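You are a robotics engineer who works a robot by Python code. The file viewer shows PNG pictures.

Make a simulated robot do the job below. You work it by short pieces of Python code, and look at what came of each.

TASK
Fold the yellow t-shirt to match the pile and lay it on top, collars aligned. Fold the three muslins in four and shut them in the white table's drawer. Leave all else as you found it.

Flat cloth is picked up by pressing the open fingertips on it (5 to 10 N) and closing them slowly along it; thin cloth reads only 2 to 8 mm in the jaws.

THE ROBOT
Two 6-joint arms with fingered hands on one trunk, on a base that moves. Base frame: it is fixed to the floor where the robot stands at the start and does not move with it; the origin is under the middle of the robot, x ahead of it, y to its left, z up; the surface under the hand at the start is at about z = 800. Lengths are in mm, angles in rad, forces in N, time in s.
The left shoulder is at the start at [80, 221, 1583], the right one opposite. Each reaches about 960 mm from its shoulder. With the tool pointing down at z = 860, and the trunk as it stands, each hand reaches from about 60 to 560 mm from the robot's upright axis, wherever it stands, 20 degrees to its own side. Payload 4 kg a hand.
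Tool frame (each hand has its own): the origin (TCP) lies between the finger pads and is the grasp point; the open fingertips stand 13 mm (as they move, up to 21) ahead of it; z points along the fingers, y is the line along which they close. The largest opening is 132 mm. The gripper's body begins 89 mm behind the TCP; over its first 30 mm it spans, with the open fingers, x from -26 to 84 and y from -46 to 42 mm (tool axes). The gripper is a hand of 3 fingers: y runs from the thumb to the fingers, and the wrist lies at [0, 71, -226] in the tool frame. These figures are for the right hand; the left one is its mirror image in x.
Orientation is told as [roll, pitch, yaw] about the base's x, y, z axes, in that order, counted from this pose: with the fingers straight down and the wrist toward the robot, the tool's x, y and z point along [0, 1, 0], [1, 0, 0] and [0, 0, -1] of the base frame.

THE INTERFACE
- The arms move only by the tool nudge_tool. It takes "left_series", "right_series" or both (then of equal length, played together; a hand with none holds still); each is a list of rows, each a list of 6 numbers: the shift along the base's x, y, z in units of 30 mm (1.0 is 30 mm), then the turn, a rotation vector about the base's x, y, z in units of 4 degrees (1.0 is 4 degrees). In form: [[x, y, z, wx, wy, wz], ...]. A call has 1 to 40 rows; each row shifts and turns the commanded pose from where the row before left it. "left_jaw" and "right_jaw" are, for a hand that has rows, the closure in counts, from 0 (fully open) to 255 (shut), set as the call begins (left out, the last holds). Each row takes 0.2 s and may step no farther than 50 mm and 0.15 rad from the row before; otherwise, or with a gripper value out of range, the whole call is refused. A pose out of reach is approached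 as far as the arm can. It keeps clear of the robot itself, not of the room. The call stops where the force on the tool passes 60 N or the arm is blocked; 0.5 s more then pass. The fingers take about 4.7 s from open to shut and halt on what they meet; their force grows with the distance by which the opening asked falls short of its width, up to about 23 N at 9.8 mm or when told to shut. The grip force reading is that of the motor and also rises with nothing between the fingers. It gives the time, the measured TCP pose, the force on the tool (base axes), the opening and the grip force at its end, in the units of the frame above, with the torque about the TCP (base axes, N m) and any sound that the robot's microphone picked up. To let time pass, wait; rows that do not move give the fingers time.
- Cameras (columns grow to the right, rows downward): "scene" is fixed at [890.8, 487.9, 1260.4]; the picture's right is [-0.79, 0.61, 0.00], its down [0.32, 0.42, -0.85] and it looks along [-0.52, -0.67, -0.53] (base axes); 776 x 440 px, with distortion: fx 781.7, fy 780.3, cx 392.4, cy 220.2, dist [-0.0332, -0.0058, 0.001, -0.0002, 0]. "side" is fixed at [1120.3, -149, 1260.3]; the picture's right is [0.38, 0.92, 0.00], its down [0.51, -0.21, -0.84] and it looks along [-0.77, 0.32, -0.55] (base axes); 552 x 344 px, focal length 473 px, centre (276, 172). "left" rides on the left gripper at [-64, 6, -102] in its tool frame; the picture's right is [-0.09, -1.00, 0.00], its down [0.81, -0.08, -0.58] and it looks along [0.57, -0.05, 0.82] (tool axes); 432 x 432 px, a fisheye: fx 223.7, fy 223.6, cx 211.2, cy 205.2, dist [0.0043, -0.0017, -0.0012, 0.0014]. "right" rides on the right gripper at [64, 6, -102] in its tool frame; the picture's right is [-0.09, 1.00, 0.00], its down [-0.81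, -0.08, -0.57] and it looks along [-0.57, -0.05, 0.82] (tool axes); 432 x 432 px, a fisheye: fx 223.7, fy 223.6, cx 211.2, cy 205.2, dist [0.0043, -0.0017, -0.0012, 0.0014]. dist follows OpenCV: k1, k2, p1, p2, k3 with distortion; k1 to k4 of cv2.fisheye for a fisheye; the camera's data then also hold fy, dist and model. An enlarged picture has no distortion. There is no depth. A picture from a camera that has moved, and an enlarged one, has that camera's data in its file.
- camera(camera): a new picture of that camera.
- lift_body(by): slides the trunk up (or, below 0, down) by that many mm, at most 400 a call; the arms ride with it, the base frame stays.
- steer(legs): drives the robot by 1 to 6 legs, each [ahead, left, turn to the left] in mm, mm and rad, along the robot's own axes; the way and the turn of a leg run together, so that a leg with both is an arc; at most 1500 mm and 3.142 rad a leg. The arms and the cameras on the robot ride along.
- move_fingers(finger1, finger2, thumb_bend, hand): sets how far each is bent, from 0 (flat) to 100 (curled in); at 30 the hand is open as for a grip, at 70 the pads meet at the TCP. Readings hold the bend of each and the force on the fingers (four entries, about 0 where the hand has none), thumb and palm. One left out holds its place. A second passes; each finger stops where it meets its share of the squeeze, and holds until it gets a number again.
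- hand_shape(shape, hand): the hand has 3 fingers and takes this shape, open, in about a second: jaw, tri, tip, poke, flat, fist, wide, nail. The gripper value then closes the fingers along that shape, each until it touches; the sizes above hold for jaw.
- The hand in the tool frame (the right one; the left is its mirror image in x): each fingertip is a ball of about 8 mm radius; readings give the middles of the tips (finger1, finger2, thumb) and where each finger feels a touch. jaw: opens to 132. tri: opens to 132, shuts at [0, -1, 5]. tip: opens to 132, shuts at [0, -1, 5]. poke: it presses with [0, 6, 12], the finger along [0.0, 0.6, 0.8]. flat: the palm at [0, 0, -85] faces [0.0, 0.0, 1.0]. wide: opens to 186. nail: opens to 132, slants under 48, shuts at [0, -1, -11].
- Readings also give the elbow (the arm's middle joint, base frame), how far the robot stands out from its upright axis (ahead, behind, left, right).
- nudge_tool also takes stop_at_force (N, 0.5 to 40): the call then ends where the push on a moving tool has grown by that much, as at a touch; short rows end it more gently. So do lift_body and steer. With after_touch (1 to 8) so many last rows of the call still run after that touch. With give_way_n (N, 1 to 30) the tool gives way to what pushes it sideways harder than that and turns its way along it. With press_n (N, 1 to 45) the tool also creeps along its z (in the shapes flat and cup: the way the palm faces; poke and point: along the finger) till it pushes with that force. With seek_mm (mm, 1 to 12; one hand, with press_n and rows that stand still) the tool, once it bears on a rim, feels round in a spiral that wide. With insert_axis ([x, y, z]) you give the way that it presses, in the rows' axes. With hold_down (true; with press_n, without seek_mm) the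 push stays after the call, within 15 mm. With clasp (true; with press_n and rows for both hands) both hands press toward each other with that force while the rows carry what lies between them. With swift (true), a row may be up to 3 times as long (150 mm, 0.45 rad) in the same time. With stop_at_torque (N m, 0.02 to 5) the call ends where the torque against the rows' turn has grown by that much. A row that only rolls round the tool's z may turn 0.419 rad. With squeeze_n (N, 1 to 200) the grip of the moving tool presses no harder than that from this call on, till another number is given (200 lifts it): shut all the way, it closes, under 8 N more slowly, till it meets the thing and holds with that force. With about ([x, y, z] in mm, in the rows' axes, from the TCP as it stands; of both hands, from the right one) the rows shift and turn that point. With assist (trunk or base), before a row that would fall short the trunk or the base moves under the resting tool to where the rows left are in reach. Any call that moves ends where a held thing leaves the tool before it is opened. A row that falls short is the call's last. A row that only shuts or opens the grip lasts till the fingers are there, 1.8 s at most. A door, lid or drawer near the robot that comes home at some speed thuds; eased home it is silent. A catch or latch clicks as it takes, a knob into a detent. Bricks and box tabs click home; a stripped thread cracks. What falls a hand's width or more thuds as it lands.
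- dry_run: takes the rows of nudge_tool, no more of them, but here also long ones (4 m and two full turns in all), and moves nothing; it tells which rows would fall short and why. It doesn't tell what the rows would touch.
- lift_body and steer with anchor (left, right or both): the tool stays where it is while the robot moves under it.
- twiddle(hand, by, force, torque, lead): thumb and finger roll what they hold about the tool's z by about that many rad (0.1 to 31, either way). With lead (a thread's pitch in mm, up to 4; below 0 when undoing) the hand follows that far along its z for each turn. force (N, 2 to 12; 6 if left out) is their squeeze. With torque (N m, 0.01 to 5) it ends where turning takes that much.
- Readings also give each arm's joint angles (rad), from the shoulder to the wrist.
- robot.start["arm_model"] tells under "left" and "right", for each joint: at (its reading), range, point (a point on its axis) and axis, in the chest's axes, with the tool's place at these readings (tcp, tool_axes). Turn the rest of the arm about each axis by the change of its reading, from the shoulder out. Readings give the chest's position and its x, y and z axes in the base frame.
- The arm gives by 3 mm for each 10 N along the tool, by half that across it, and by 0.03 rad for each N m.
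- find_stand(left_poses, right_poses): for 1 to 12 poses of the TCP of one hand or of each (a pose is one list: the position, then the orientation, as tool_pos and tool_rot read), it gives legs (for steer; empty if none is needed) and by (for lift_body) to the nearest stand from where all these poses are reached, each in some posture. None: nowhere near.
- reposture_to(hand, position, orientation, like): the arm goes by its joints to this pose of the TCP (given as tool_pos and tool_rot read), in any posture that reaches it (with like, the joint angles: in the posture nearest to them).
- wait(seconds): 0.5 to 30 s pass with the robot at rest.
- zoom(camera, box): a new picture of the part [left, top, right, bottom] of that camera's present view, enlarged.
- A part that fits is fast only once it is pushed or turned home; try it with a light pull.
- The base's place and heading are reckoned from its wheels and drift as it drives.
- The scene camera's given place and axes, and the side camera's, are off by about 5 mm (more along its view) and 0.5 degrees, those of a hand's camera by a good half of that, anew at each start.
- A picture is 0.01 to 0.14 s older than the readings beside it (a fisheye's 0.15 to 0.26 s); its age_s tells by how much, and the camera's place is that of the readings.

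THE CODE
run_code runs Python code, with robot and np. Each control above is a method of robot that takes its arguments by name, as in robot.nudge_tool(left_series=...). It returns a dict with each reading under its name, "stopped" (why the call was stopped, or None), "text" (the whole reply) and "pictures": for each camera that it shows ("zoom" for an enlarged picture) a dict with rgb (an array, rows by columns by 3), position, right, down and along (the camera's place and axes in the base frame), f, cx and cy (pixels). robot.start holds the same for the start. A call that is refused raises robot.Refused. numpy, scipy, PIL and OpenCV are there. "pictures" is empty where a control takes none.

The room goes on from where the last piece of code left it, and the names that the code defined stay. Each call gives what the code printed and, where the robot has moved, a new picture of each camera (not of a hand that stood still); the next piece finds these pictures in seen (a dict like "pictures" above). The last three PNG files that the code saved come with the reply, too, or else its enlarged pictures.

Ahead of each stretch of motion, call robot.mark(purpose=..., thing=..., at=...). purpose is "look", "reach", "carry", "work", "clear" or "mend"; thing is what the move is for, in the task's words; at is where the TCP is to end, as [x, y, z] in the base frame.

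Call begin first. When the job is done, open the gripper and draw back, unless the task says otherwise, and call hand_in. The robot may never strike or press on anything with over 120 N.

Request:
begin()

```text
The code runs in /workdir/runs/start0.
time: 0.0
left_tool_pos: [512.2, 242.6, 899.1]
left_tool_rot: [0.0, 0.0, 0.0]
left_wrist_force: [0.0, 0.0, 0.0]
left_ft_torque: [0.0, 0.0, 0.0]
left_width: 131.8
left_grasp_force: 0.0
left_shape: jaw
left_bend: [30.0, 30.0, 30.0]
left_finger forces: [0.0, 0.0, 0.0, 0.1, 0.1, 0.0]
left_fingertips: [[-11.7, 74.3, 5.0], [12.4, 74.5, 5.2], [0.1, -74.8, 3.8]]
left_joint angles: [0.044, 0.396, 0.0, 0.915, -0.031, -2.005, -0.047]
left_elbow: [259.0, 229.0, 1251.0]
right_tool_pos: [541.8, -249.8, 920.2]
right_tool_rot: [0.0, 0.002, 0.0]
right_wrist_force: [0.0, 0.0, 0.0]
right_ft_torque: [0.0, 0.0, 0.0]
right_width: 131.8
right_grasp_force: 0.0
right_shape: jaw
right_bend: [30.0, 30.0, 30.0]
right_finger forces: [0.0, 0.0, 0.0, 0.1, 0.1, 0.1]
right_fingertips: [[12.2, 73.8, 5.6], [-11.3, 74.4, 4.7], [0.7, -75.2, 3.8]]
right_joint angles: [0.054, 0.483, 0.0, 0.84, -0.038, -2.018, -0.059]
right_elbow: [288.0, -232.0, 1268.0]
trunk travel left (down, up): [-835.0, 5.0]
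robot x, y, heading: [0.5, 1.1, 0.005]
stands out: [670.0, 290.0, 300.0, 300.0]
chest position: [4.7, 0.0, 1582.7]
chest axes: [[1.0, 0.0, -0.003], [0.0, 1.0, 0.0], [0.003, 0.0, 1.0]]
at 0 s; pictures: scene, right, left, side
```

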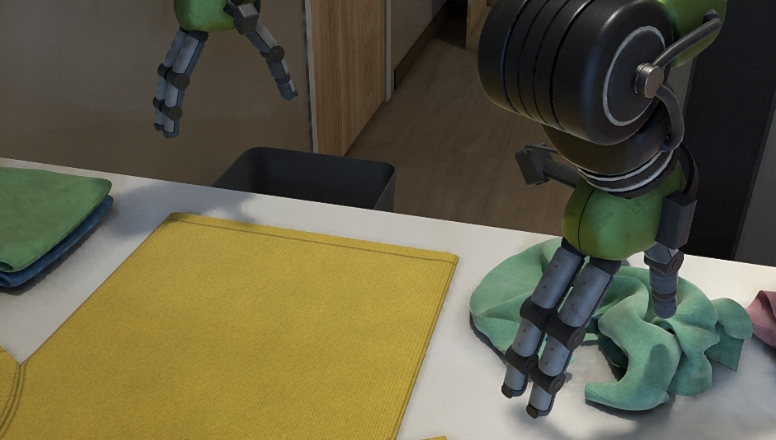

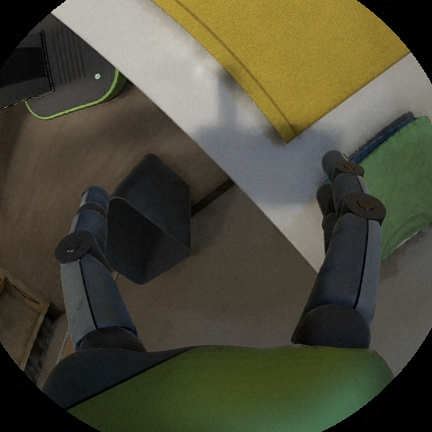

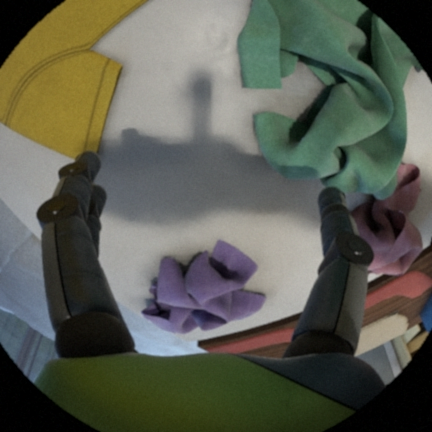

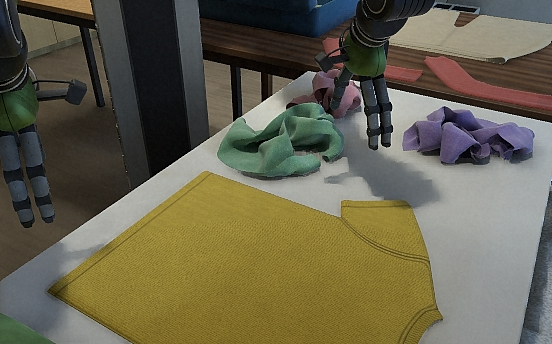

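```python
import numpy as np, cv2, json
from PIL import Image
print(robot.start.keys())
for k,v in robot.start['pictures'].items():
    print(k,{kk:(vv if kk!='rgb' else vv.shape) for kk,vv in v.items()})
print(robot.start['arm_model'])
import os; print(os.getcwd(), os.listdir('.'))
```

```text
dict_keys(['stopped', 'text', 'time', 'left_tool_pos', 'left_tool_rot', 'left_wrist_force', 'left_ft_torque', 'left_width', 'left_grasp_force', 'left_shape', 'left_bend', 'left_finger forces', 'left_fingertips', 'left_joint angles', 'left_elbow', 'right_tool_pos', 'right_tool_rot', 'right_wrist_force', 'right_ft_torque', 'right_width', 'right_grasp_force', 'right_shape', 'right_bend', 'right_finger forces', 'right_fingertips', 'right_joint angles', 'right_elbow', 'trunk travel left (down, up)', 'robot x, y, heading', 'stands out', 'chest position', 'chest axes', 'pictures', 'arm_model'])
scene {'position': array([ 890.8,  487.9, 1260.4]), 'right': array([-0.7912,  0.6116,  0.    ]), 'down': array([ 0.3233,  0.4182, -0.8489]), 'along': array([-0.5192, -0.6716, -0.5286]), 'f': 781.7, 'cx': 392.4, 'cy': 220.2, 'fy': 780.3, 'dist': array([-0.0332, -0.0058,  0.001 , -0.0002,  0.    ]), 'model': 'radial', 'age_s': 0.041, 'rgb': (440, 776, 3)}
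right {'position': array([ 549.1, -185.6, 1021.9]), 'right': array([ 9.956e-01, -9.280e-02, -8.000e-04]), 'down': array([-0.0755, -0.8146,  0.575 ]), 'along': array([-0.054 , -0.5725, -0.8181]), 'f': 223.7, 'cx': 211.2, 'cy': 205.2, 'fy': 223.6, 'dist': array([ 0.0043, -0.0017, -0.0012,  0.0014]), 'model': 'fisheye', 'age_s': 0.208, 'rgb': (432, 432, 3)}
left {'position': array([ 517.8,  178.9, 1000.8]), 'right': array([-9.958e-01, -9.180e-02,  6.000e-04]), 'down': array([-0.0747,  0.8144,  0.5754]), 'along': array([-0.0533,  0.5729, -0.8179]), 'f': 223.7, 'cx': 211.2, 'cy': 205.2, 'fy': 223.6, 'dist': array([ 0.0043, -0.0017, -0.0012,  0.0014]), 'model': 'fisheye', 'age_s': 0.159, 'rgb': (432, 432, 3)}
side {'position': array([1120.3, -149. , 1260.3]), 'right': array([0.3811, 0.9245, 0.    ]), 'down': array([ 0.5079, -0.2094, -0.8356]), 'along': array([-0.7725,  0.3184, -0.5494]), 'f': 472.6, 'cx': 276.0, 'cy': 172.0, 'age_s': 0.032, 'rgb': (344, 552, 3)}
{'left': {'at': [0.04346, 0.39567, 0.0, 0.9142, -0.03124, -2.00503, -0.04643], 'range': [[-1.8675, 1.8675], [-1.15192, 2.16421], [0.0, 0.0], [0.03491, 2.56563], [-2.86234, 2.86234], [-2.00713, 2.00713], [-3.00197, 3.00197]], 'point': [[75.0, 220.9, 104.0], [75.3, 220.9, 0.4], [118.9, 222.7, -103.3], [255.6, 228.6, -330.5], [351.7, 232.8, -395.1], [576.3, 242.6, -454.5], [531.6, 242.6, -508.3]], 'axis': [[-0.003, 0.0, 1.0], [0.0434, -0.9991, 0.0001], [0.0, 0.0, 0.0], [0.0434, -0.9991, 0.0001], [-0.966, -0.0419, 0.2552], [0.0354, -0.9989, -0.0301], [0.6388, -0.0005, 0.7693]], 'slides': [False, False, False, False, False, False, False], 'tcp': [506.8, 242.7, -680.4], 'tool_axes': [[0.0003, 1.0, 0.0004], [1.0, -0.0003, 0.0051], [0.0051, 0.0004, -1.0]]}, 'right': {'at': [0.0548, 0.48346, 0.0, 0.83933, -0.0391, -2.01795, -0.05952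], 'range': [[-1.8675, 1.8675], [-1.15192, 2.16421], [0.0, 0.0], [0.03491, 2.56563], [-2.86234, 2.86234], [-2.00713, 2.00713], [-3.00197, 3.00197]], 'point': [[75.0, -220.8, 104.0], [75.3, -220.8, 0.4], [127.8, -223.7, -99.1], [283.8, -232.2, -313.4], [380.7, -237.5, -376.7], [605.9, -249.8, -433.1], [561.2, -249.8, -487.0]], 'axis': [[0.003, 0.0, -1.0], [-0.0547, -0.9985, -0.0001], [0.0, 0.0, 0.0], [-0.0547, -0.9985, -0.0001], [0.9687, -0.053, -0.2426], [-0.0452, -0.9983, 0.0378], [-0.639, -0.0002, -0.7692]], 'slides': [False, False, False, False, False, False, False], 'tcp': [536.3, -249.8, -659.1], 'tool_axes': [[-0.0005, 1.0, 0.0002], [1.0, 0.0005, 0.0049], [0.0049, 0.0002, -1.0]]}}
/workdir/runs/start0 ['now.json', '.link', '.new', '.mark', '.shown', 'printed.txt', 'pics']
at 0 s; pictures: none, as the robot has not moved
```

```python
lib = r'''
import numpy as np, cv2
from PIL import Image
from scipy.spatial.transform import Rotation as Rot
def proj(c,P):
    P=np.asarray(P,float); sh=P.shape[:-1]; P=P.reshape(-1,3)-np.asarray(c['position'])
    x=P@np.asarray(c['right']); y=P@np.asarray(c['down']); z=P@np.asarray(c['along'])
    f=c['f']; fy=c.get('fy',f); m=c.get('model')
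    if m=='fisheye':
        r=np.hypot(x,y)+1e-9; th=np.arctan2(r,z); k=c['dist']
        td=th*(1+k[0]*th**2+k[1]*th**4+k[2]*th**6+k[3]*th**8)
        u=f*td*x/r+c['cx']; v=fy*td*y/r+c['cy']
        bad=th>1.3
    else:
        bad=z<1; z=np.where(bad,1,z); a=x/z;b=y/z
        if m=='radial':
            k=c['dist']; r2=a*a+b*b; bad|=r2>1.0
            s=1+k[0]*r2+k[1]*r2**2+k[4]*r2**3
            a,b=a*s+2*k[2]*a*b+k[3]*(r2+2*a*a), b*s+k[2]*(r2+2*b*b)+2*k[3]*a*b
        u=f*a+c['cx']; v=fy*b+c['cy']
    u=np.where(bad,-1e4,u); v=np.where(bad,-1e4,v)
    return np.stack([u,v],-1).reshape(sh+(2,))
def ray(c,uv):
    u,v=uv; f=c['f']; fy=c.get('fy',f); m=c.get('model')
    a=(u-c['cx'])/f; b=(v-c['cy'])/fy
    if m=='fisheye':
        td=np.hypot(a,b)+1e-12; k=c['dist']; th=td
        for i in range(10): th=td/(1+k[0]*th**2+k[1]*th**4+k[2]*th**6+k[3]*th**8)
        d=np.array([np.sin(th)*a/td,np.sin(th)*b/td,np.cos(th)])
    else:
        if m=='radial':
            p=cv2.undistortPoints(np.array([[[a,b]]]),np.eye(3),np.asarray(c['dist'],float))[0,0]; a,b=p
        d=np.array([a,b,1.])
    d=d[0]*np.asarray(c['right'])+d[1]*np.asarray(c['down'])+d[2]*np.asarray(c['along'])
    return d/np.linalg.norm(d)
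def hit(c,uv,z=800):
    d=ray(c,uv); p=np.asarray(c['position']); return p+d*(z-p[2])/d[2]
def tri(obs):
    A=np.zeros((3,3));b=np.zeros(3)
    for c,uv in obs:
        d=ray(c,uv);M=np.eye(3)-np.outer(d,d);A+=M;b+=M@np.asarray(c['position'])
    P=np.linalg.solve(A,b)
    return P,[round(float(np.linalg.norm(np.cross(P-c['position'],ray(c,uv)))),1) for c,uv in obs]
def ortho(c,x0,x1,y0,y1,z=800,s=1.0,grid=100):
    # picture: up = +x, left = +y
    xs=np.arange(x1,x0,-1/s); ys=np.arange(y1,y0,-1/s)
    X,Y=np.meshgrid(xs,ys,indexing='ij')
    uv=proj(c,np.stack([X,Y,np.full_like(X,z)],-1)).astype(np.float32)
    im=cv2.remap(np.ascontiguousarray(c['rgb']),uv[...,0],uv[...,1],cv2.INTER_CUBIC)
    if grid: im=gridon(im,x0,x1,y0,y1,s,grid)
    return im
def gridon(im,x0,x1,y0,y1,s,grid):
    o=im.copy()
    for x in range(int(np.ceil(x0/grid))*grid,int(x1)+1,grid):
        r=int(round((x1-x)*s)); cv2.line(o,(0,r),(o.shape[1],r),(0,255,255),1)
    for y in range(int(np.ceil(y0/grid))*grid,int(y1)+1,grid):
        cc=int(round((y1-y)*s)); cv2.line(o,(cc,0),(cc,o.shape[0]),(0,255,255),1)
    im=cv2.addWeighted(im,0.75,o,0.25,0)
    for x in range(int(np.ceil(x0/grid))*grid,int(x1)+1,grid):
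        cv2.putText(im,str(x),(2,int((x1-x)*s)-2),0,0.4,(255,60,60),1,cv2.LINE_AA)
    for y in range(int(np.ceil(y0/grid))*grid,int(y1)+1,grid):
        cv2.putText(im,str(y),(int((y1-y)*s)+2,12),0,0.4,(255,60,60),1,cv2.LINE_AA)
    return im
def save(im,name,k=1):
    if k!=1: im=cv2.resize(im,None,fx=k,fy=k,interpolation=cv2.INTER_CUBIC)
    Image.fromarray(im).save(name)
'''
open('lib.py','w').write(lib); exec(lib)
S0=robot.start['pictures']
a=[ortho(S0[k],100,1200,-700,800,800,0.55) for k in ['scene','side','left','right']]
save(np.vstack([np.hstack(a[:2]),np.hstack(a[2:])]),'o.png')
save(S0['left']['rgb'],'l.png',2.5); save(S0['right']['rgb'],'r.png',2.5)
```

```text
at 0 s; pictures: o.png, l.png, r.png
```

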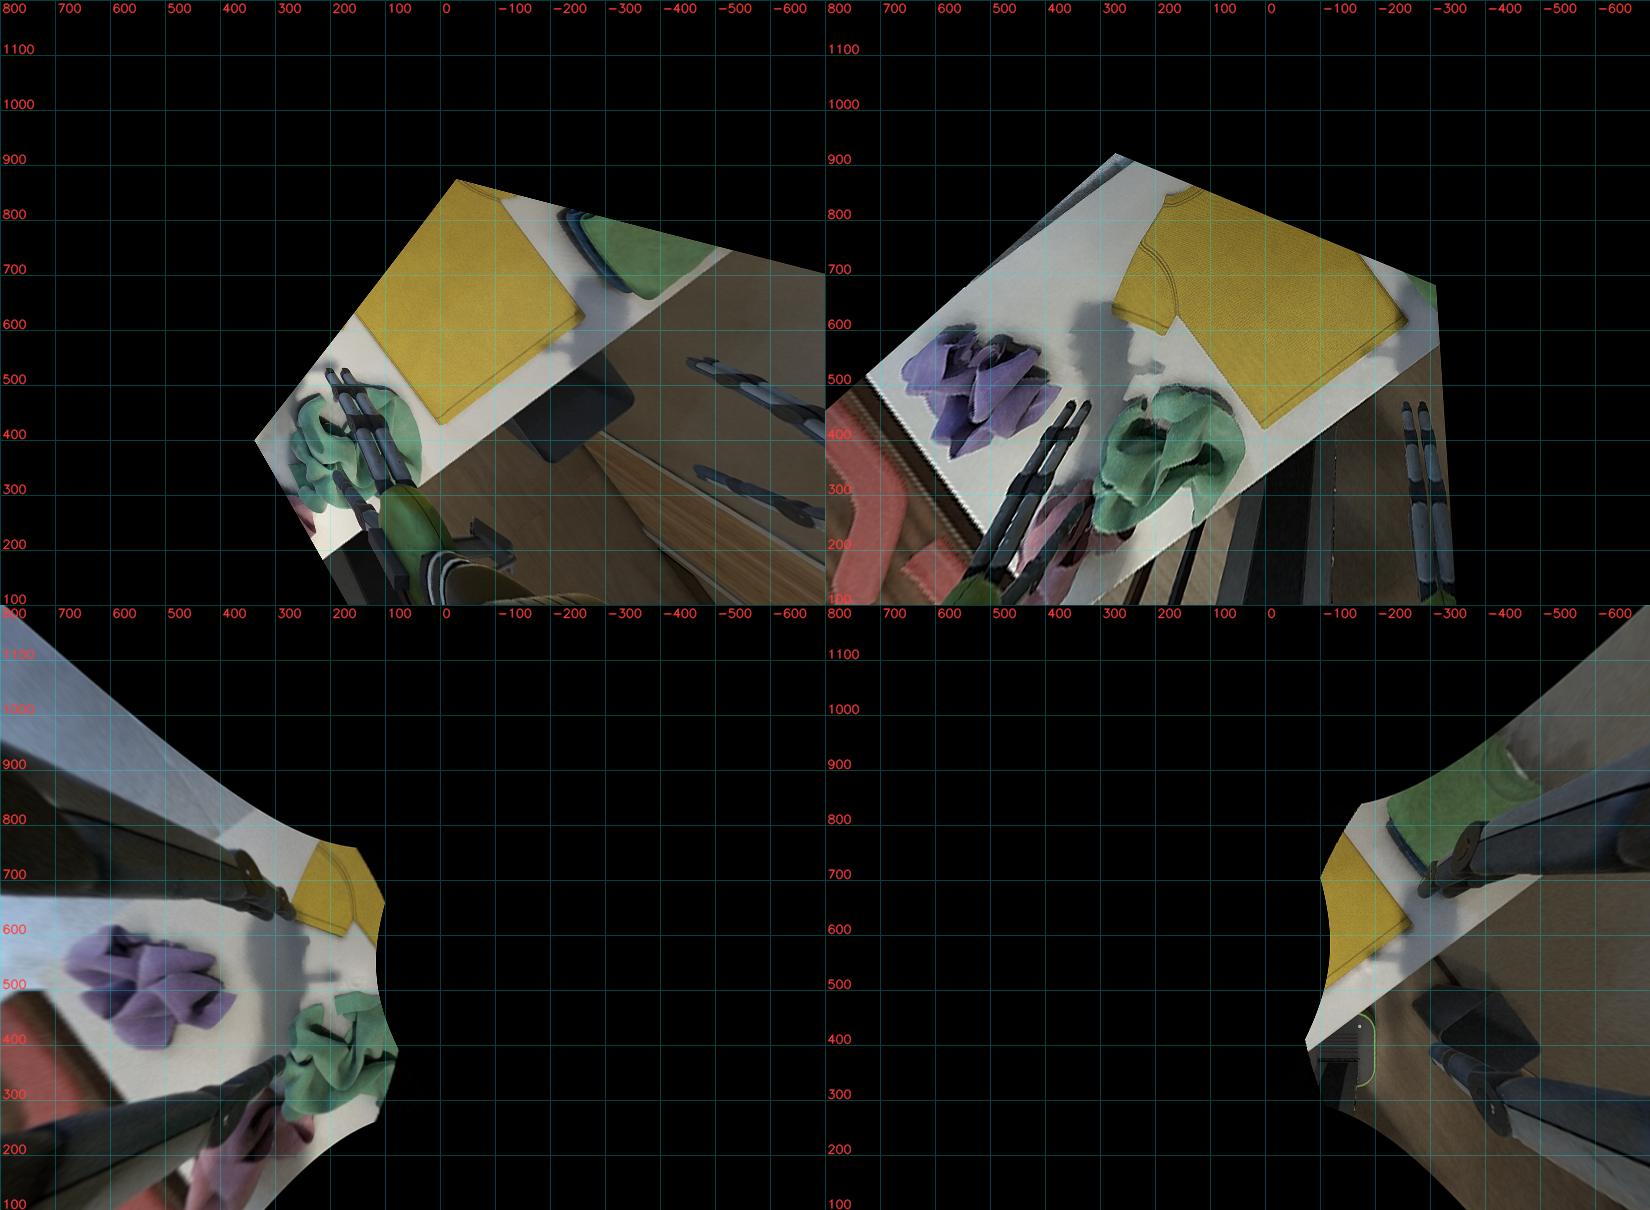

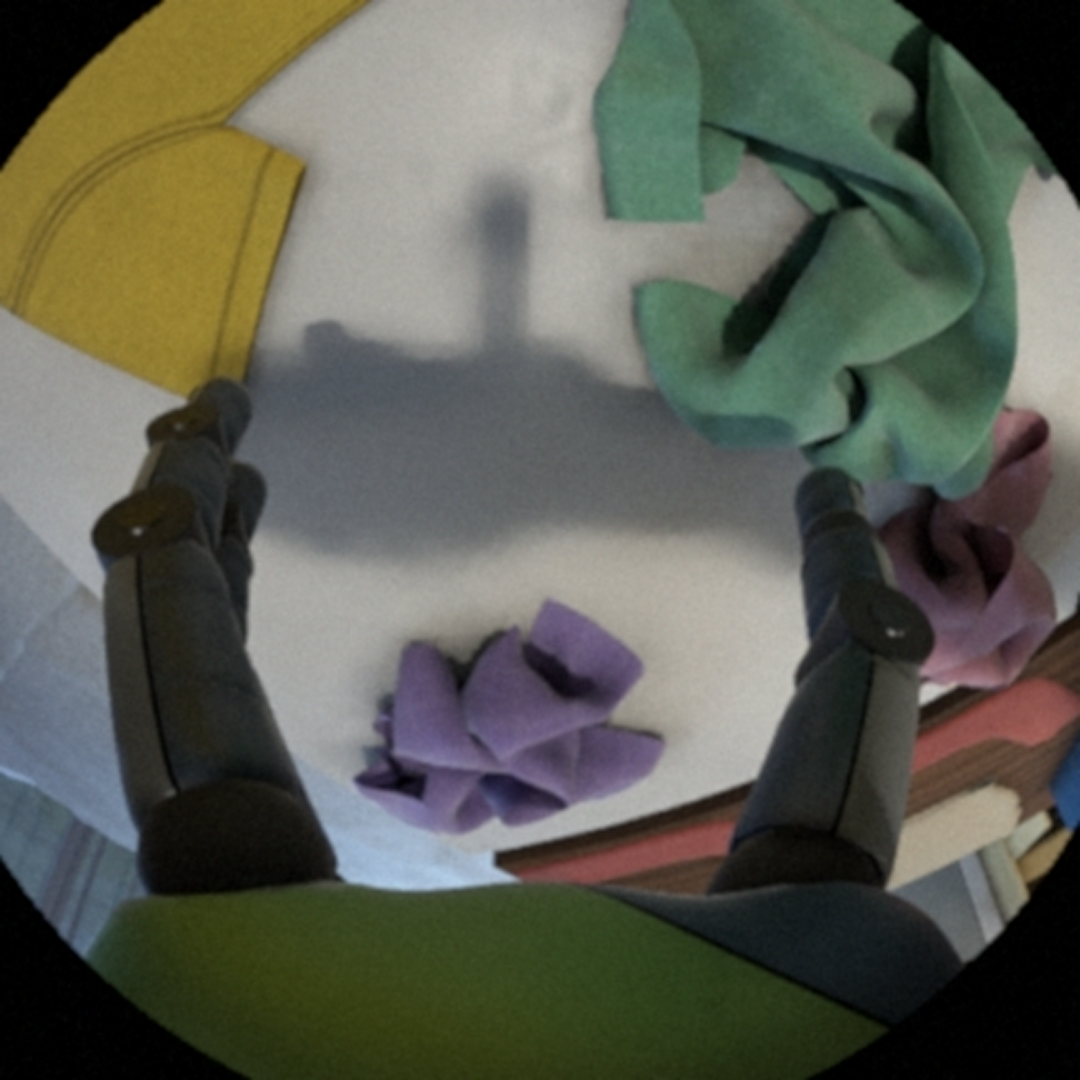

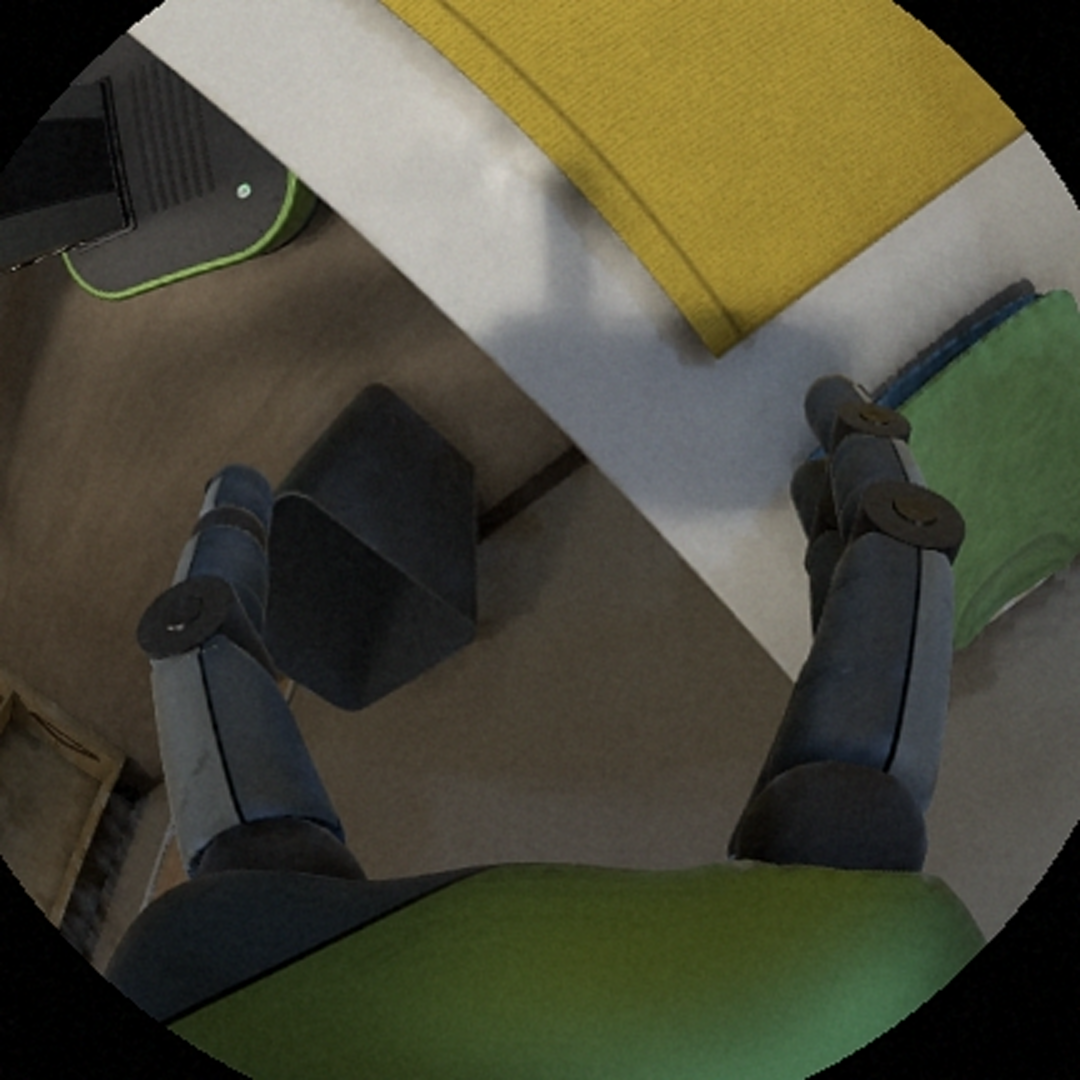

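```python
z1=robot.zoom(camera='scene',box=[0,130,200,330])['pictures']['zoom']
z2=robot.zoom(camera='right',box=[320,90,432,290])['pictures']['zoom']
z3=robot.zoom(camera='side',box=[100,0,552,200])['pictures']['zoom']
save(z1['rgb'],'z1.png');save(z2['rgb'],'z2.png');save(z3['rgb'],'z3.png')
print(z1['rgb'].shape,z2['rgb'].shape,z3['rgb'].shape)
for k,pts in [('scene',[(2,158),(215,187),(392,212),(774,265),(172,212),(459,255)]),('side',[(2,279),(130,190),(210,139),(308,70),(204,171),(47,291),(550,185),(520,342),(540,108)]),('right',[(52,13),(236,185),(318,272),(288,143)])]:
    print(k,[np.round(hit(S0[k],p)[:2]).tolist() for p in pts])
print(tri([(S0['scene'],(172,212)),(S0['side'],(47,291)),(S0['right'],(288,143))]))
print(tri([(S0['scene'],(459,255)),(S0['side'],(204,171))]))
```

```text
(443, 776, 3) (432, 432, 3) (344, 552, 3)
scene [[744.0, -526.0], [561.0, -287.0], [428.0, -111.0], [181.0, 212.0], [626.0, -264.0], [426.0, -0.0]]
side [[573.0, -314.0], [431.0, -129.0], [313.0, 42.0], [52.0, 383.0], [421.0, 1.0], [618.0, -259.0], [688.0, 533.0], [907.0, 241.0], [457.0, 762.0]]
right [[391.0, -80.0], [565.0, -315.0], [710.0, -503.0], [624.0, -267.0]]
(array([ 623.88279322, -262.06354081,  803.20474463]), [3.3, 4.0, 4.0])
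(array([4.25747980e+02, 3.77647785e-02, 8.01586891e+02]), [1.2, 1.2])
at 0 s; pictures: z1.png, z2.png, z3.png
```

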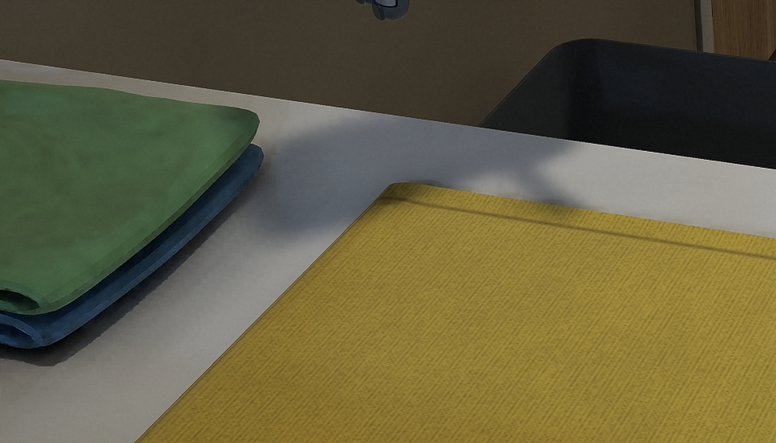

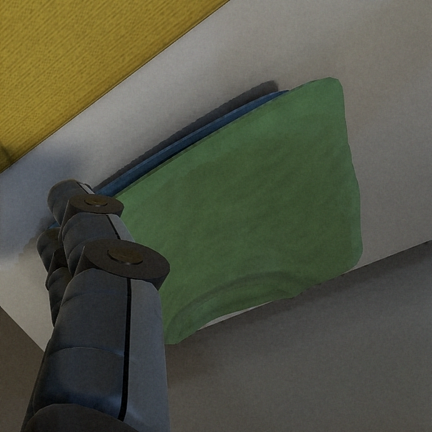

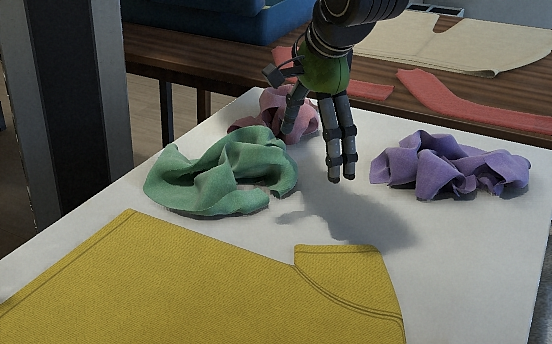

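```python
lib2=r'''
TH=np.radians(37.0)
RT=np.array([[np.cos(TH),-np.sin(TH),0],[np.sin(TH),np.cos(TH),0],[0,0,1]])  # table -> base
def t2b(p): return np.asarray(p,float)@RT.T
def b2t(p): return np.asarray(p,float)@RT
def camT(c):
    d=dict(c)
    for k in ['position','right','down','along']: d[k]=b2t(c[k])
    return d
'''
open('lib2.py','w').write(lib2); exec(lib2)
a=[ortho(camT(S0[k]),200,950,-1100,400,800,0.55) for k in ['scene','side','left','right']]
b=ortho(camT(z2),250,700,-1050,-500,825,1.5,50)
save(np.vstack([np.hstack(a[:2]),np.hstack(a[2:])]),'o.png'); save(b,'p.png')
zs=[]
for cam in ['left','right']:
    row=[]
    for box in [[0,0,216,216],[216,0,432,216],[0,180,216,396],[216,180,432,396]]:
        row.append(robot.zoom(camera=cam,box=box)['pictures']['zoom']['rgb'])
    zs.append(np.hstack(row))
save(np.vstack(zs),'zz.png')
```

```text
at 0 s; pictures: o.png, p.png, zz.png
```

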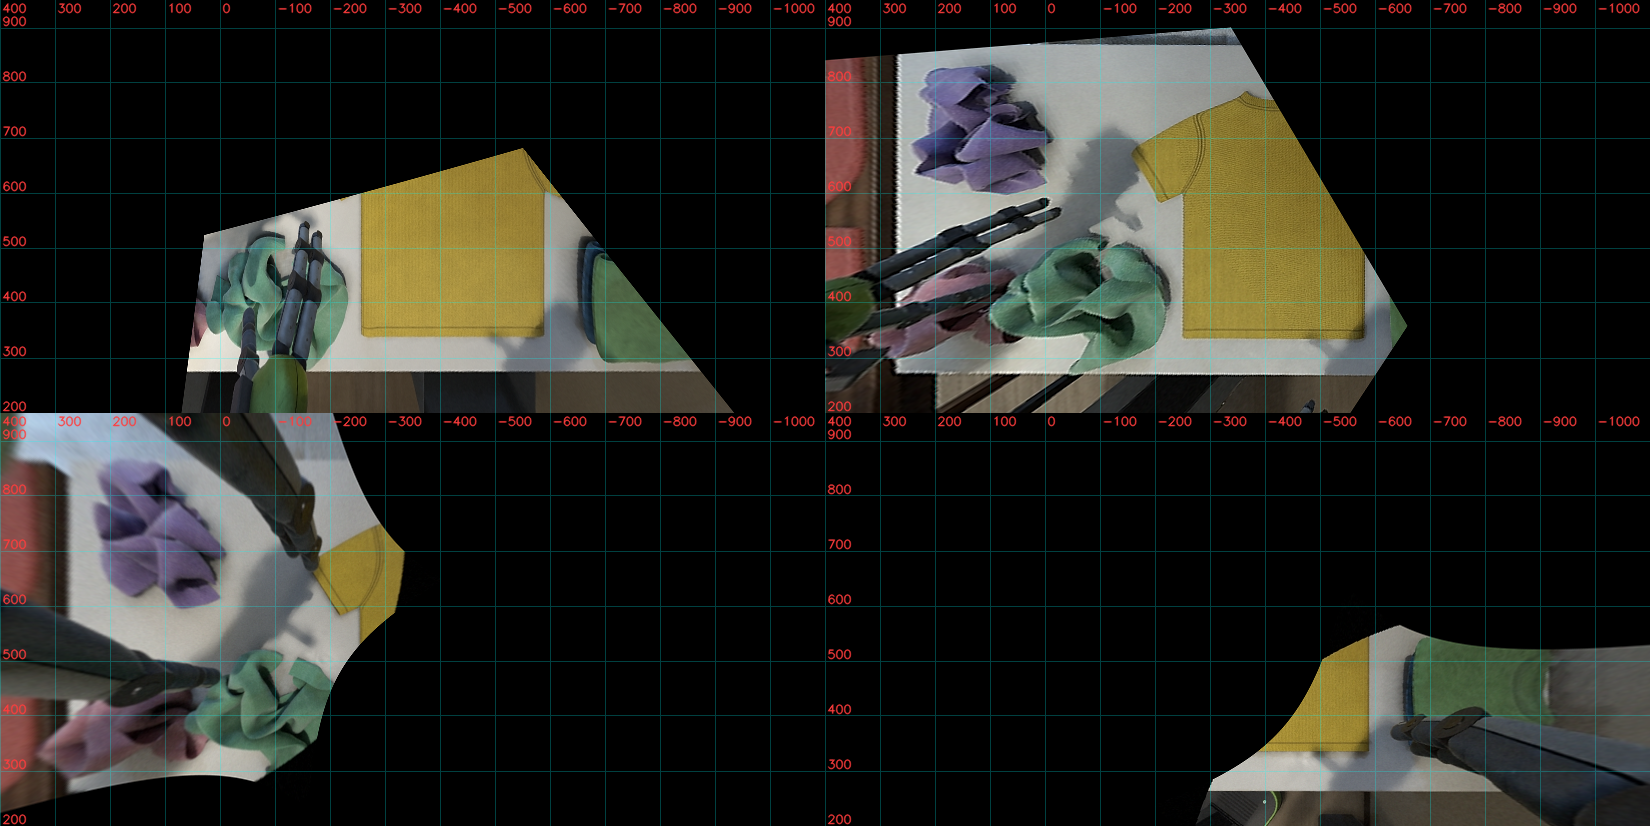

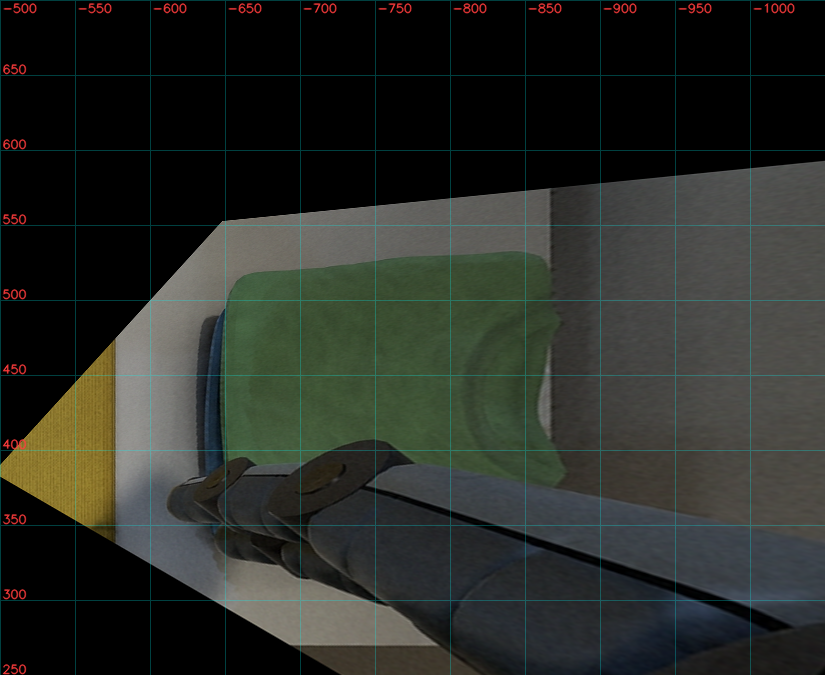

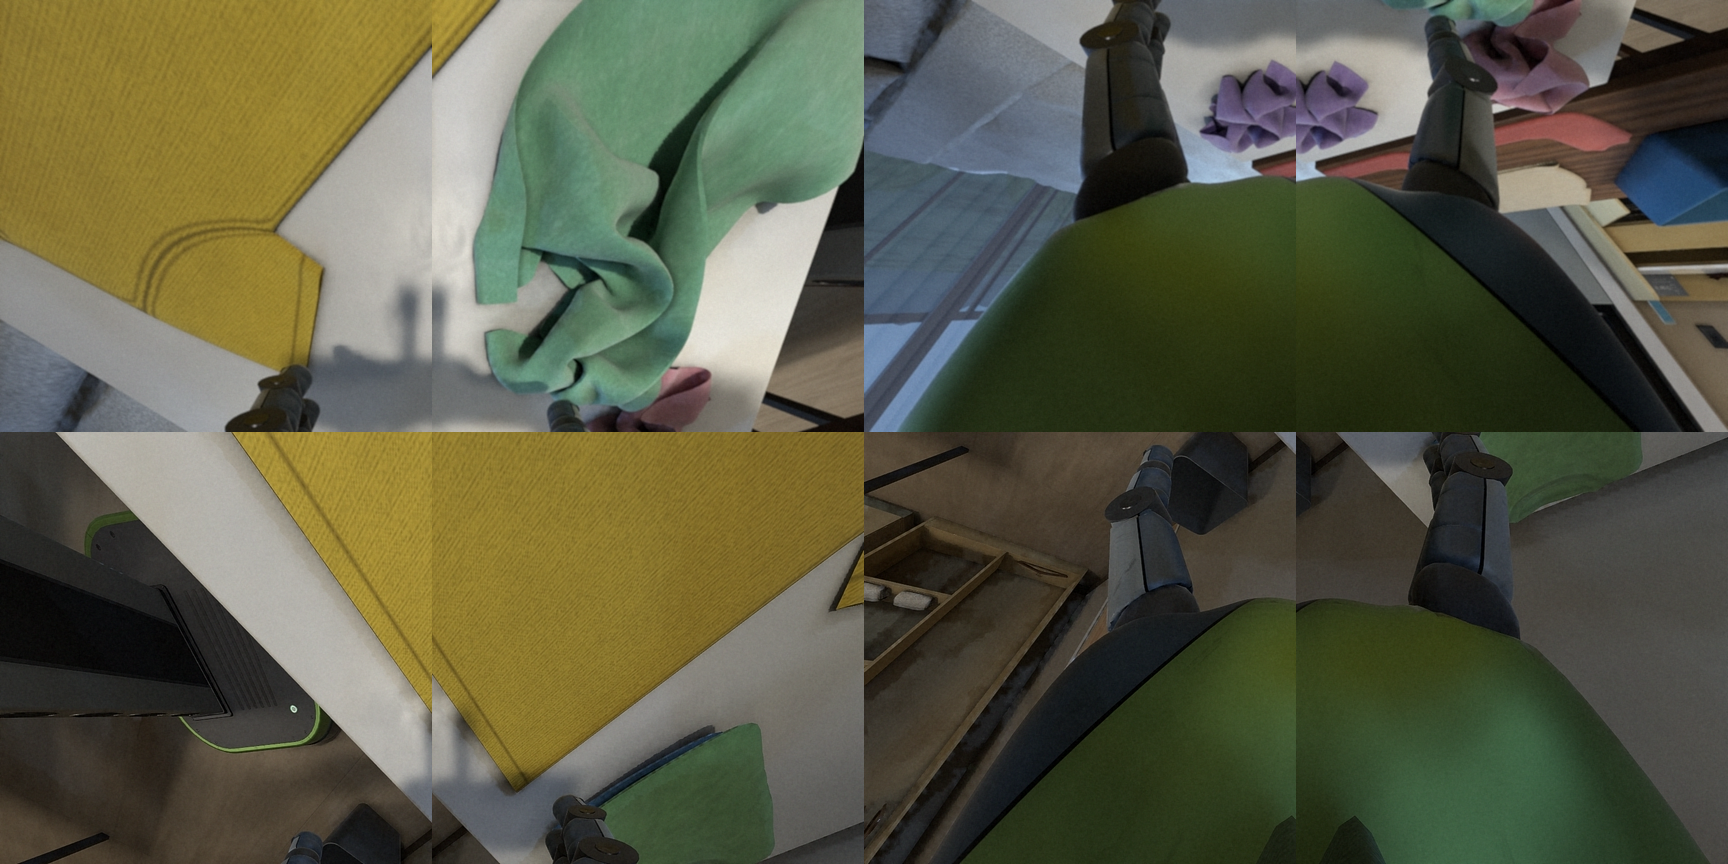

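```python
zb=robot.zoom(camera='right',box=[80,130,230,300])['pictures']['zoom']
zc=robot.zoom(camera='right',box=[0,0,160,160])['pictures']['zoom']
zd=robot.zoom(camera='side',box=[380,250,500,344])['pictures']['zoom']
save(np.hstack([zb['rgb'],zc['rgb']]),'z1.png',2); save(zd['rgb'],'z2.png',2)
a=[ortho(camT(c),-500,500,-1100,400,0,0.55) for c in [S0['right'],zc]]
b=[ortho(camT(c),-500,500,-1100,400,300,0.55) for c in [S0['right'],S0['scene']]]
save(np.vstack([np.hstack(a),np.hstack(b)]),'o.png')
```

```text
at 0 s; pictures: z1.png, z2.png, o.png
```

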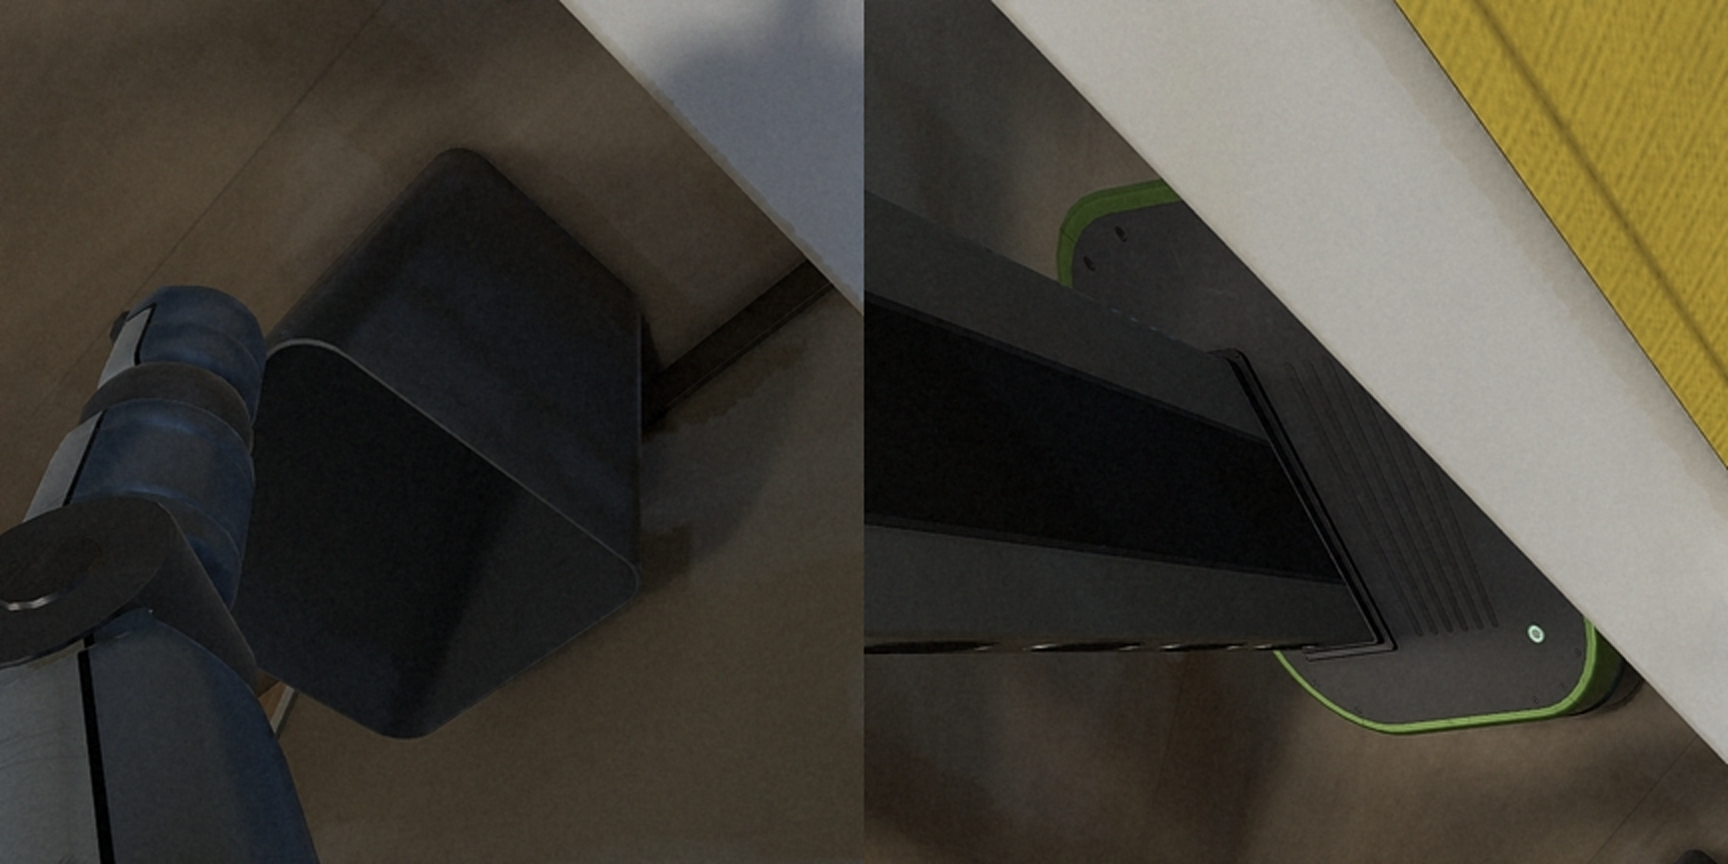

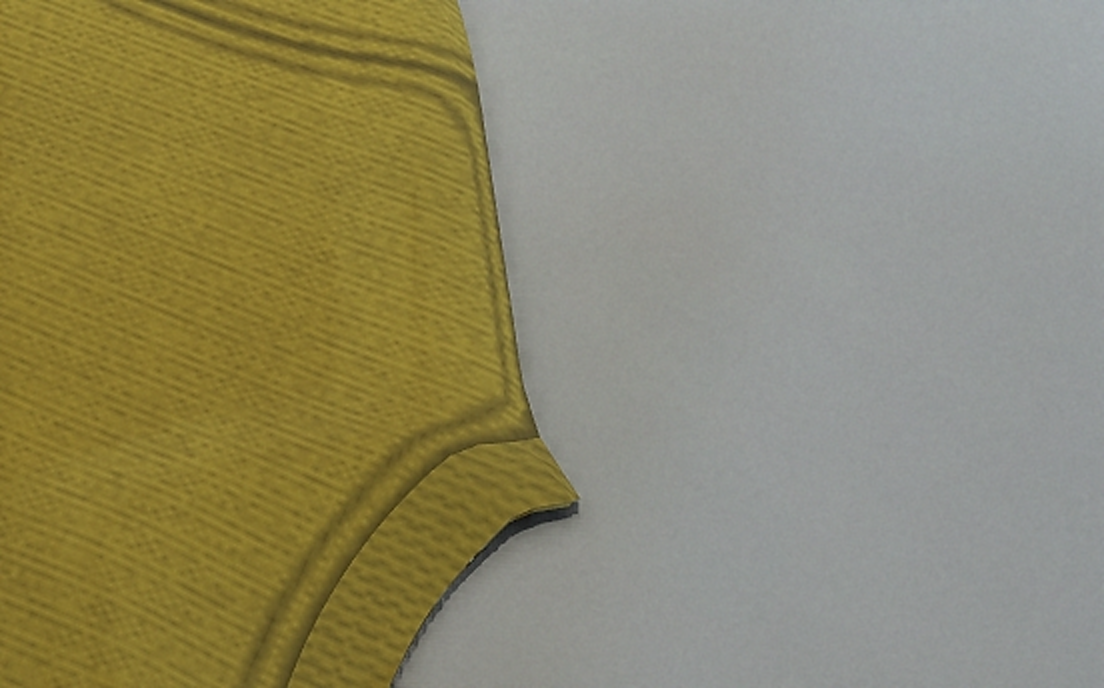

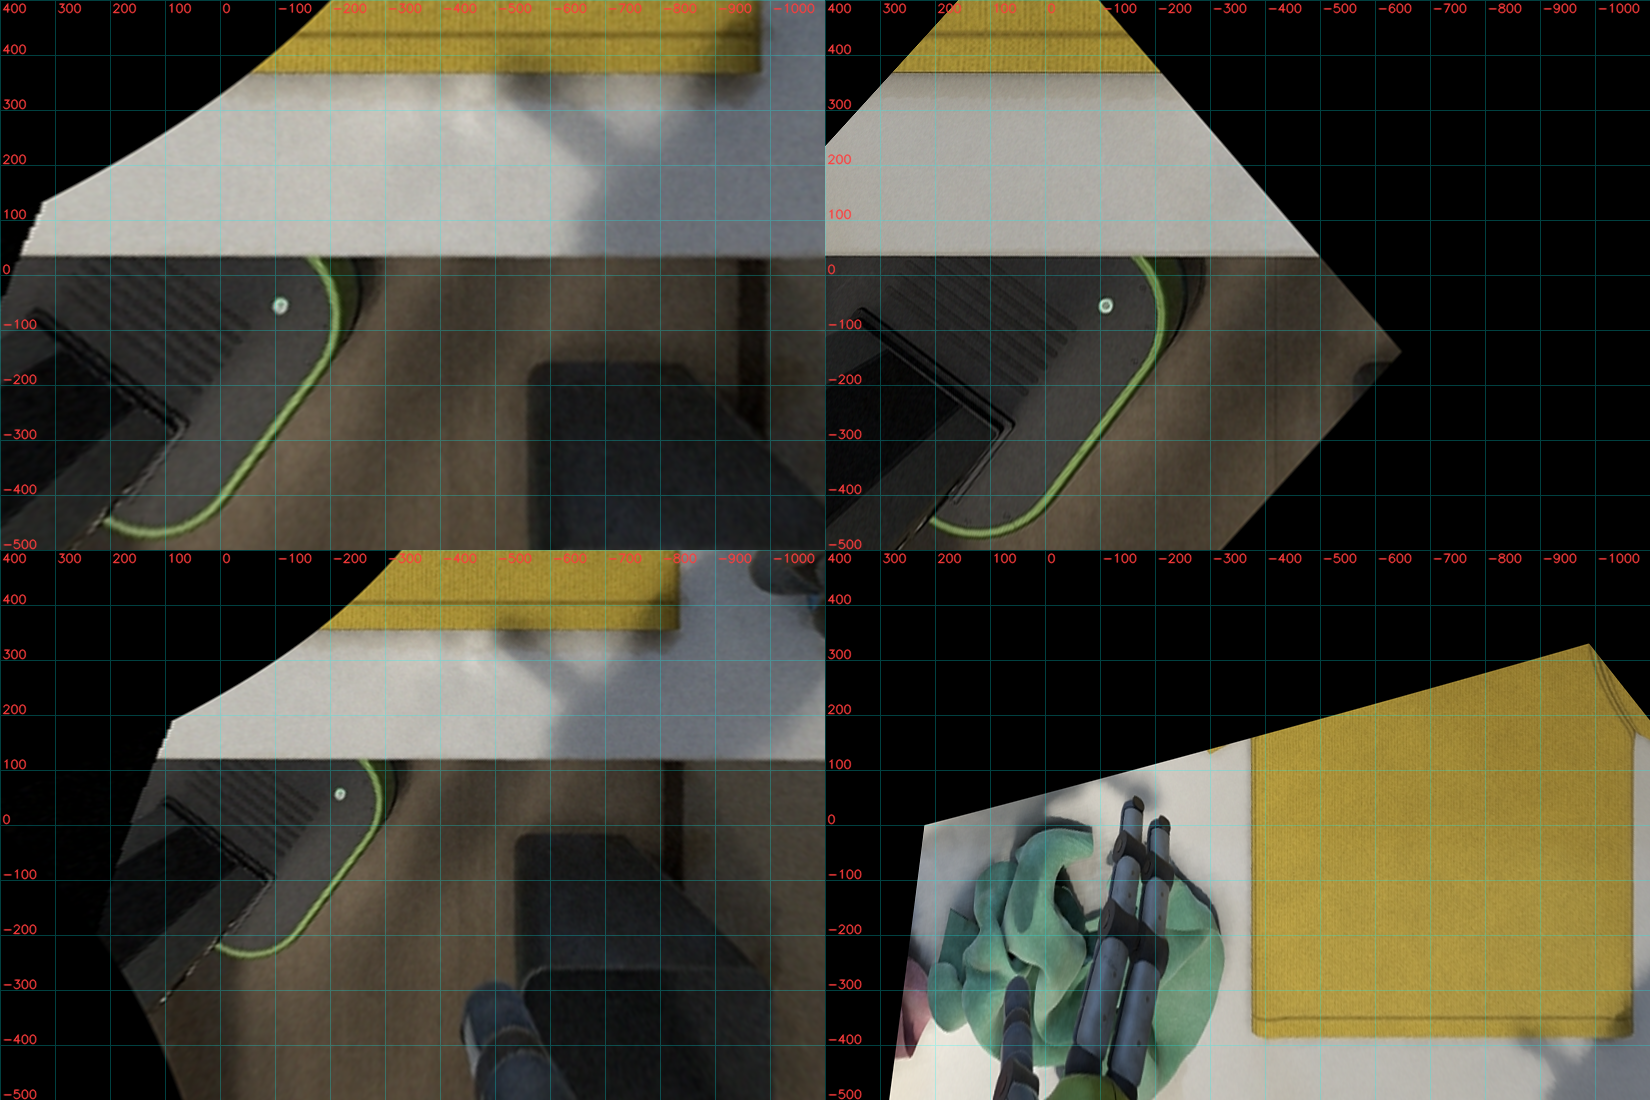

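```python
import time
lib3=r'''
AM=robot.start['arm_model']
R0=np.array([[0,1,0],[1,0,0],[0,0,-1.]]).T
def rpy2R(r): return Rot.from_euler('xyz',r).as_matrix()@R0
def R2rpy(R): return Rot.from_matrix(R@R0.T).as_euler('xyz')
def rv(a,t):
    a=np.asarray(a,float); a=a/np.linalg.norm(a); K=np.array([[0,-a[2],a[1]],[a[2],0,-a[0]],[-a[1],a[0],0]])
    return np.eye(3)+np.sin(t)*K+(1-np.cos(t))*K@K
def Rz(d): return rv([0,0,1],np.radians(d))
def Rx(d): return rv([1,0,0],np.radians(d))
def Ry(d): return rv([0,1,0],np.radians(d))
JI=[0,1,3,4,5,6]
def fk(h,q):
    m=AM[h]; R=np.eye(3); t=np.zeros(3); pts=[];axs=[]
    for i in JI:
        p=np.array(m['point'][i]); a=np.array(m['axis'][i]); pts.append(R@p+t); axs.append(R@a)
        Ri=rv(a,q[i]-m['at'][i]); t=t+R@(p-Ri@p); R=R@Ri
    return R@np.array(m['tcp'])+t, R@np.array(m['tool_axes']).T, np.array(pts), np.array(axs)
def ik(h,p,R,q0=None,it=40):
    m=AM[h]; q=np.array(m['at'] if q0 is None else q0,float); lo,hi=np.array(m['range']).T
    for k in range(it):
        P,Rc,pts,axs=fk(h,q)
        e=np.r_[(p-P)/300,Rot.from_matrix(R@Rc.T).as_rotvec()]
        if np.linalg.norm(e)<1e-4: break
        J=np.vstack([np.cross(axs,P-pts).T/300,axs.T])
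        dq=J.T@np.linalg.solve(J@J.T+1e-4*np.eye(6),e); n=np.abs(dq).max()
        if n>0.4: dq*=0.4/n
        q[JI]+=dq; q=np.clip(q,lo,hi)
    marg=np.minimum(q-lo,hi-q)[JI]
    return q,np.linalg.norm(e),marg.min()
'''
open('lib3.py','w').write(lib3); exec(lib3)
for cz in [1583,1450,1300]:
  for yaw in [0,-45,-90,-135,45,90,135]:
    s=''
    for y in [-500,-220,0,150]:
        ok=[]
        for x in range(150,950,50):
            q0=np.array(AM['right']['at']); q0[6]+=np.radians(-yaw)*0.8; q0[5]=-1.6
            q,e,mg=ik('right',np.array([x,y,815-cz]),Rz(yaw)@R0,q0)
            if e<2e-3: ok.append(x)
        s+=f' y{y}:{(ok[0],ok[-1]) if ok else None}'
    print(cz,yaw,s)
```

```text
1583 0  y-500:(150, 350) y-220:(150, 450) y0:(150, 400) y150:(150, 300)
1583 -45  y-500:(150, 350) y-220:(150, 450) y0:(150, 450) y150:(150, 350)
1583 -90  y-500:(150, 350) y-220:(150, 500) y0:(150, 500) y150:(150, 400)
1583 -135  y-500:(150, 450) y-220:(150, 550) y0:(350, 550) y150:None
1583 45  y-500:(150, 400) y-220:(150, 450) y0:(150, 400) y150:(150, 200)
1583 90  y-500:(150, 500) y-220:(150, 500) y0:(150, 450) y150:(150, 250)
1583 135  y-500:(400, 500) y-220:(150, 550) y0:(150, 500) y150:(150, 300)
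1450 0  y-500:(150, 500) y-220:None y0:(150, 550) y150:(150, 450)
1450 -45  y-500:(500, 500) y-220:(550, 600) y0:(150, 550) y150:(150, 500)
1450 -90  y-500:(400, 550) y-220:(150, 650) y0:(150, 600) y150:(150, 550)
1450 -135  y-500:(200, 600) y-220:(150, 700) y0:(350, 650) y150:(550, 600)
1450 45  y-500:(150, 550) y-220:(550, 600) y0:(550, 550) y150:None
1450 90  y-500:(150, 600) y-220:(150, 650) y0:(400, 550) y150:(400, 450)
1450 135  y-500:(450, 650) y-220:(150, 700) y0:(150, 650) y150:(150, 500)
1300 0  y-500:None y-220:None y0:None y150:None
1300 -45  y-500:None y-220:None y0:(150, 650) y150:(150, 600)
1300 -90  y-500:(600, 650) y-220:(500, 700) y0:(150, 700) y150:(150, 650)
1300 -135  y-500:(400, 700) y-220:(250, 750) y0:(400, 750) y150:(550, 700)
1300 45  y-500:(150, 650) y-220:None y0:None y150:(550, 550)
1300 90  y-500:(150, 700) y-220:(500, 700) y0:(650, 650) y150:None
1300 135  y-500:(450, 750) y-220:(250, 750) y0:(350, 700) y150:(400, 650)
at 0 s; pictures: none, as the robot has not moved
```

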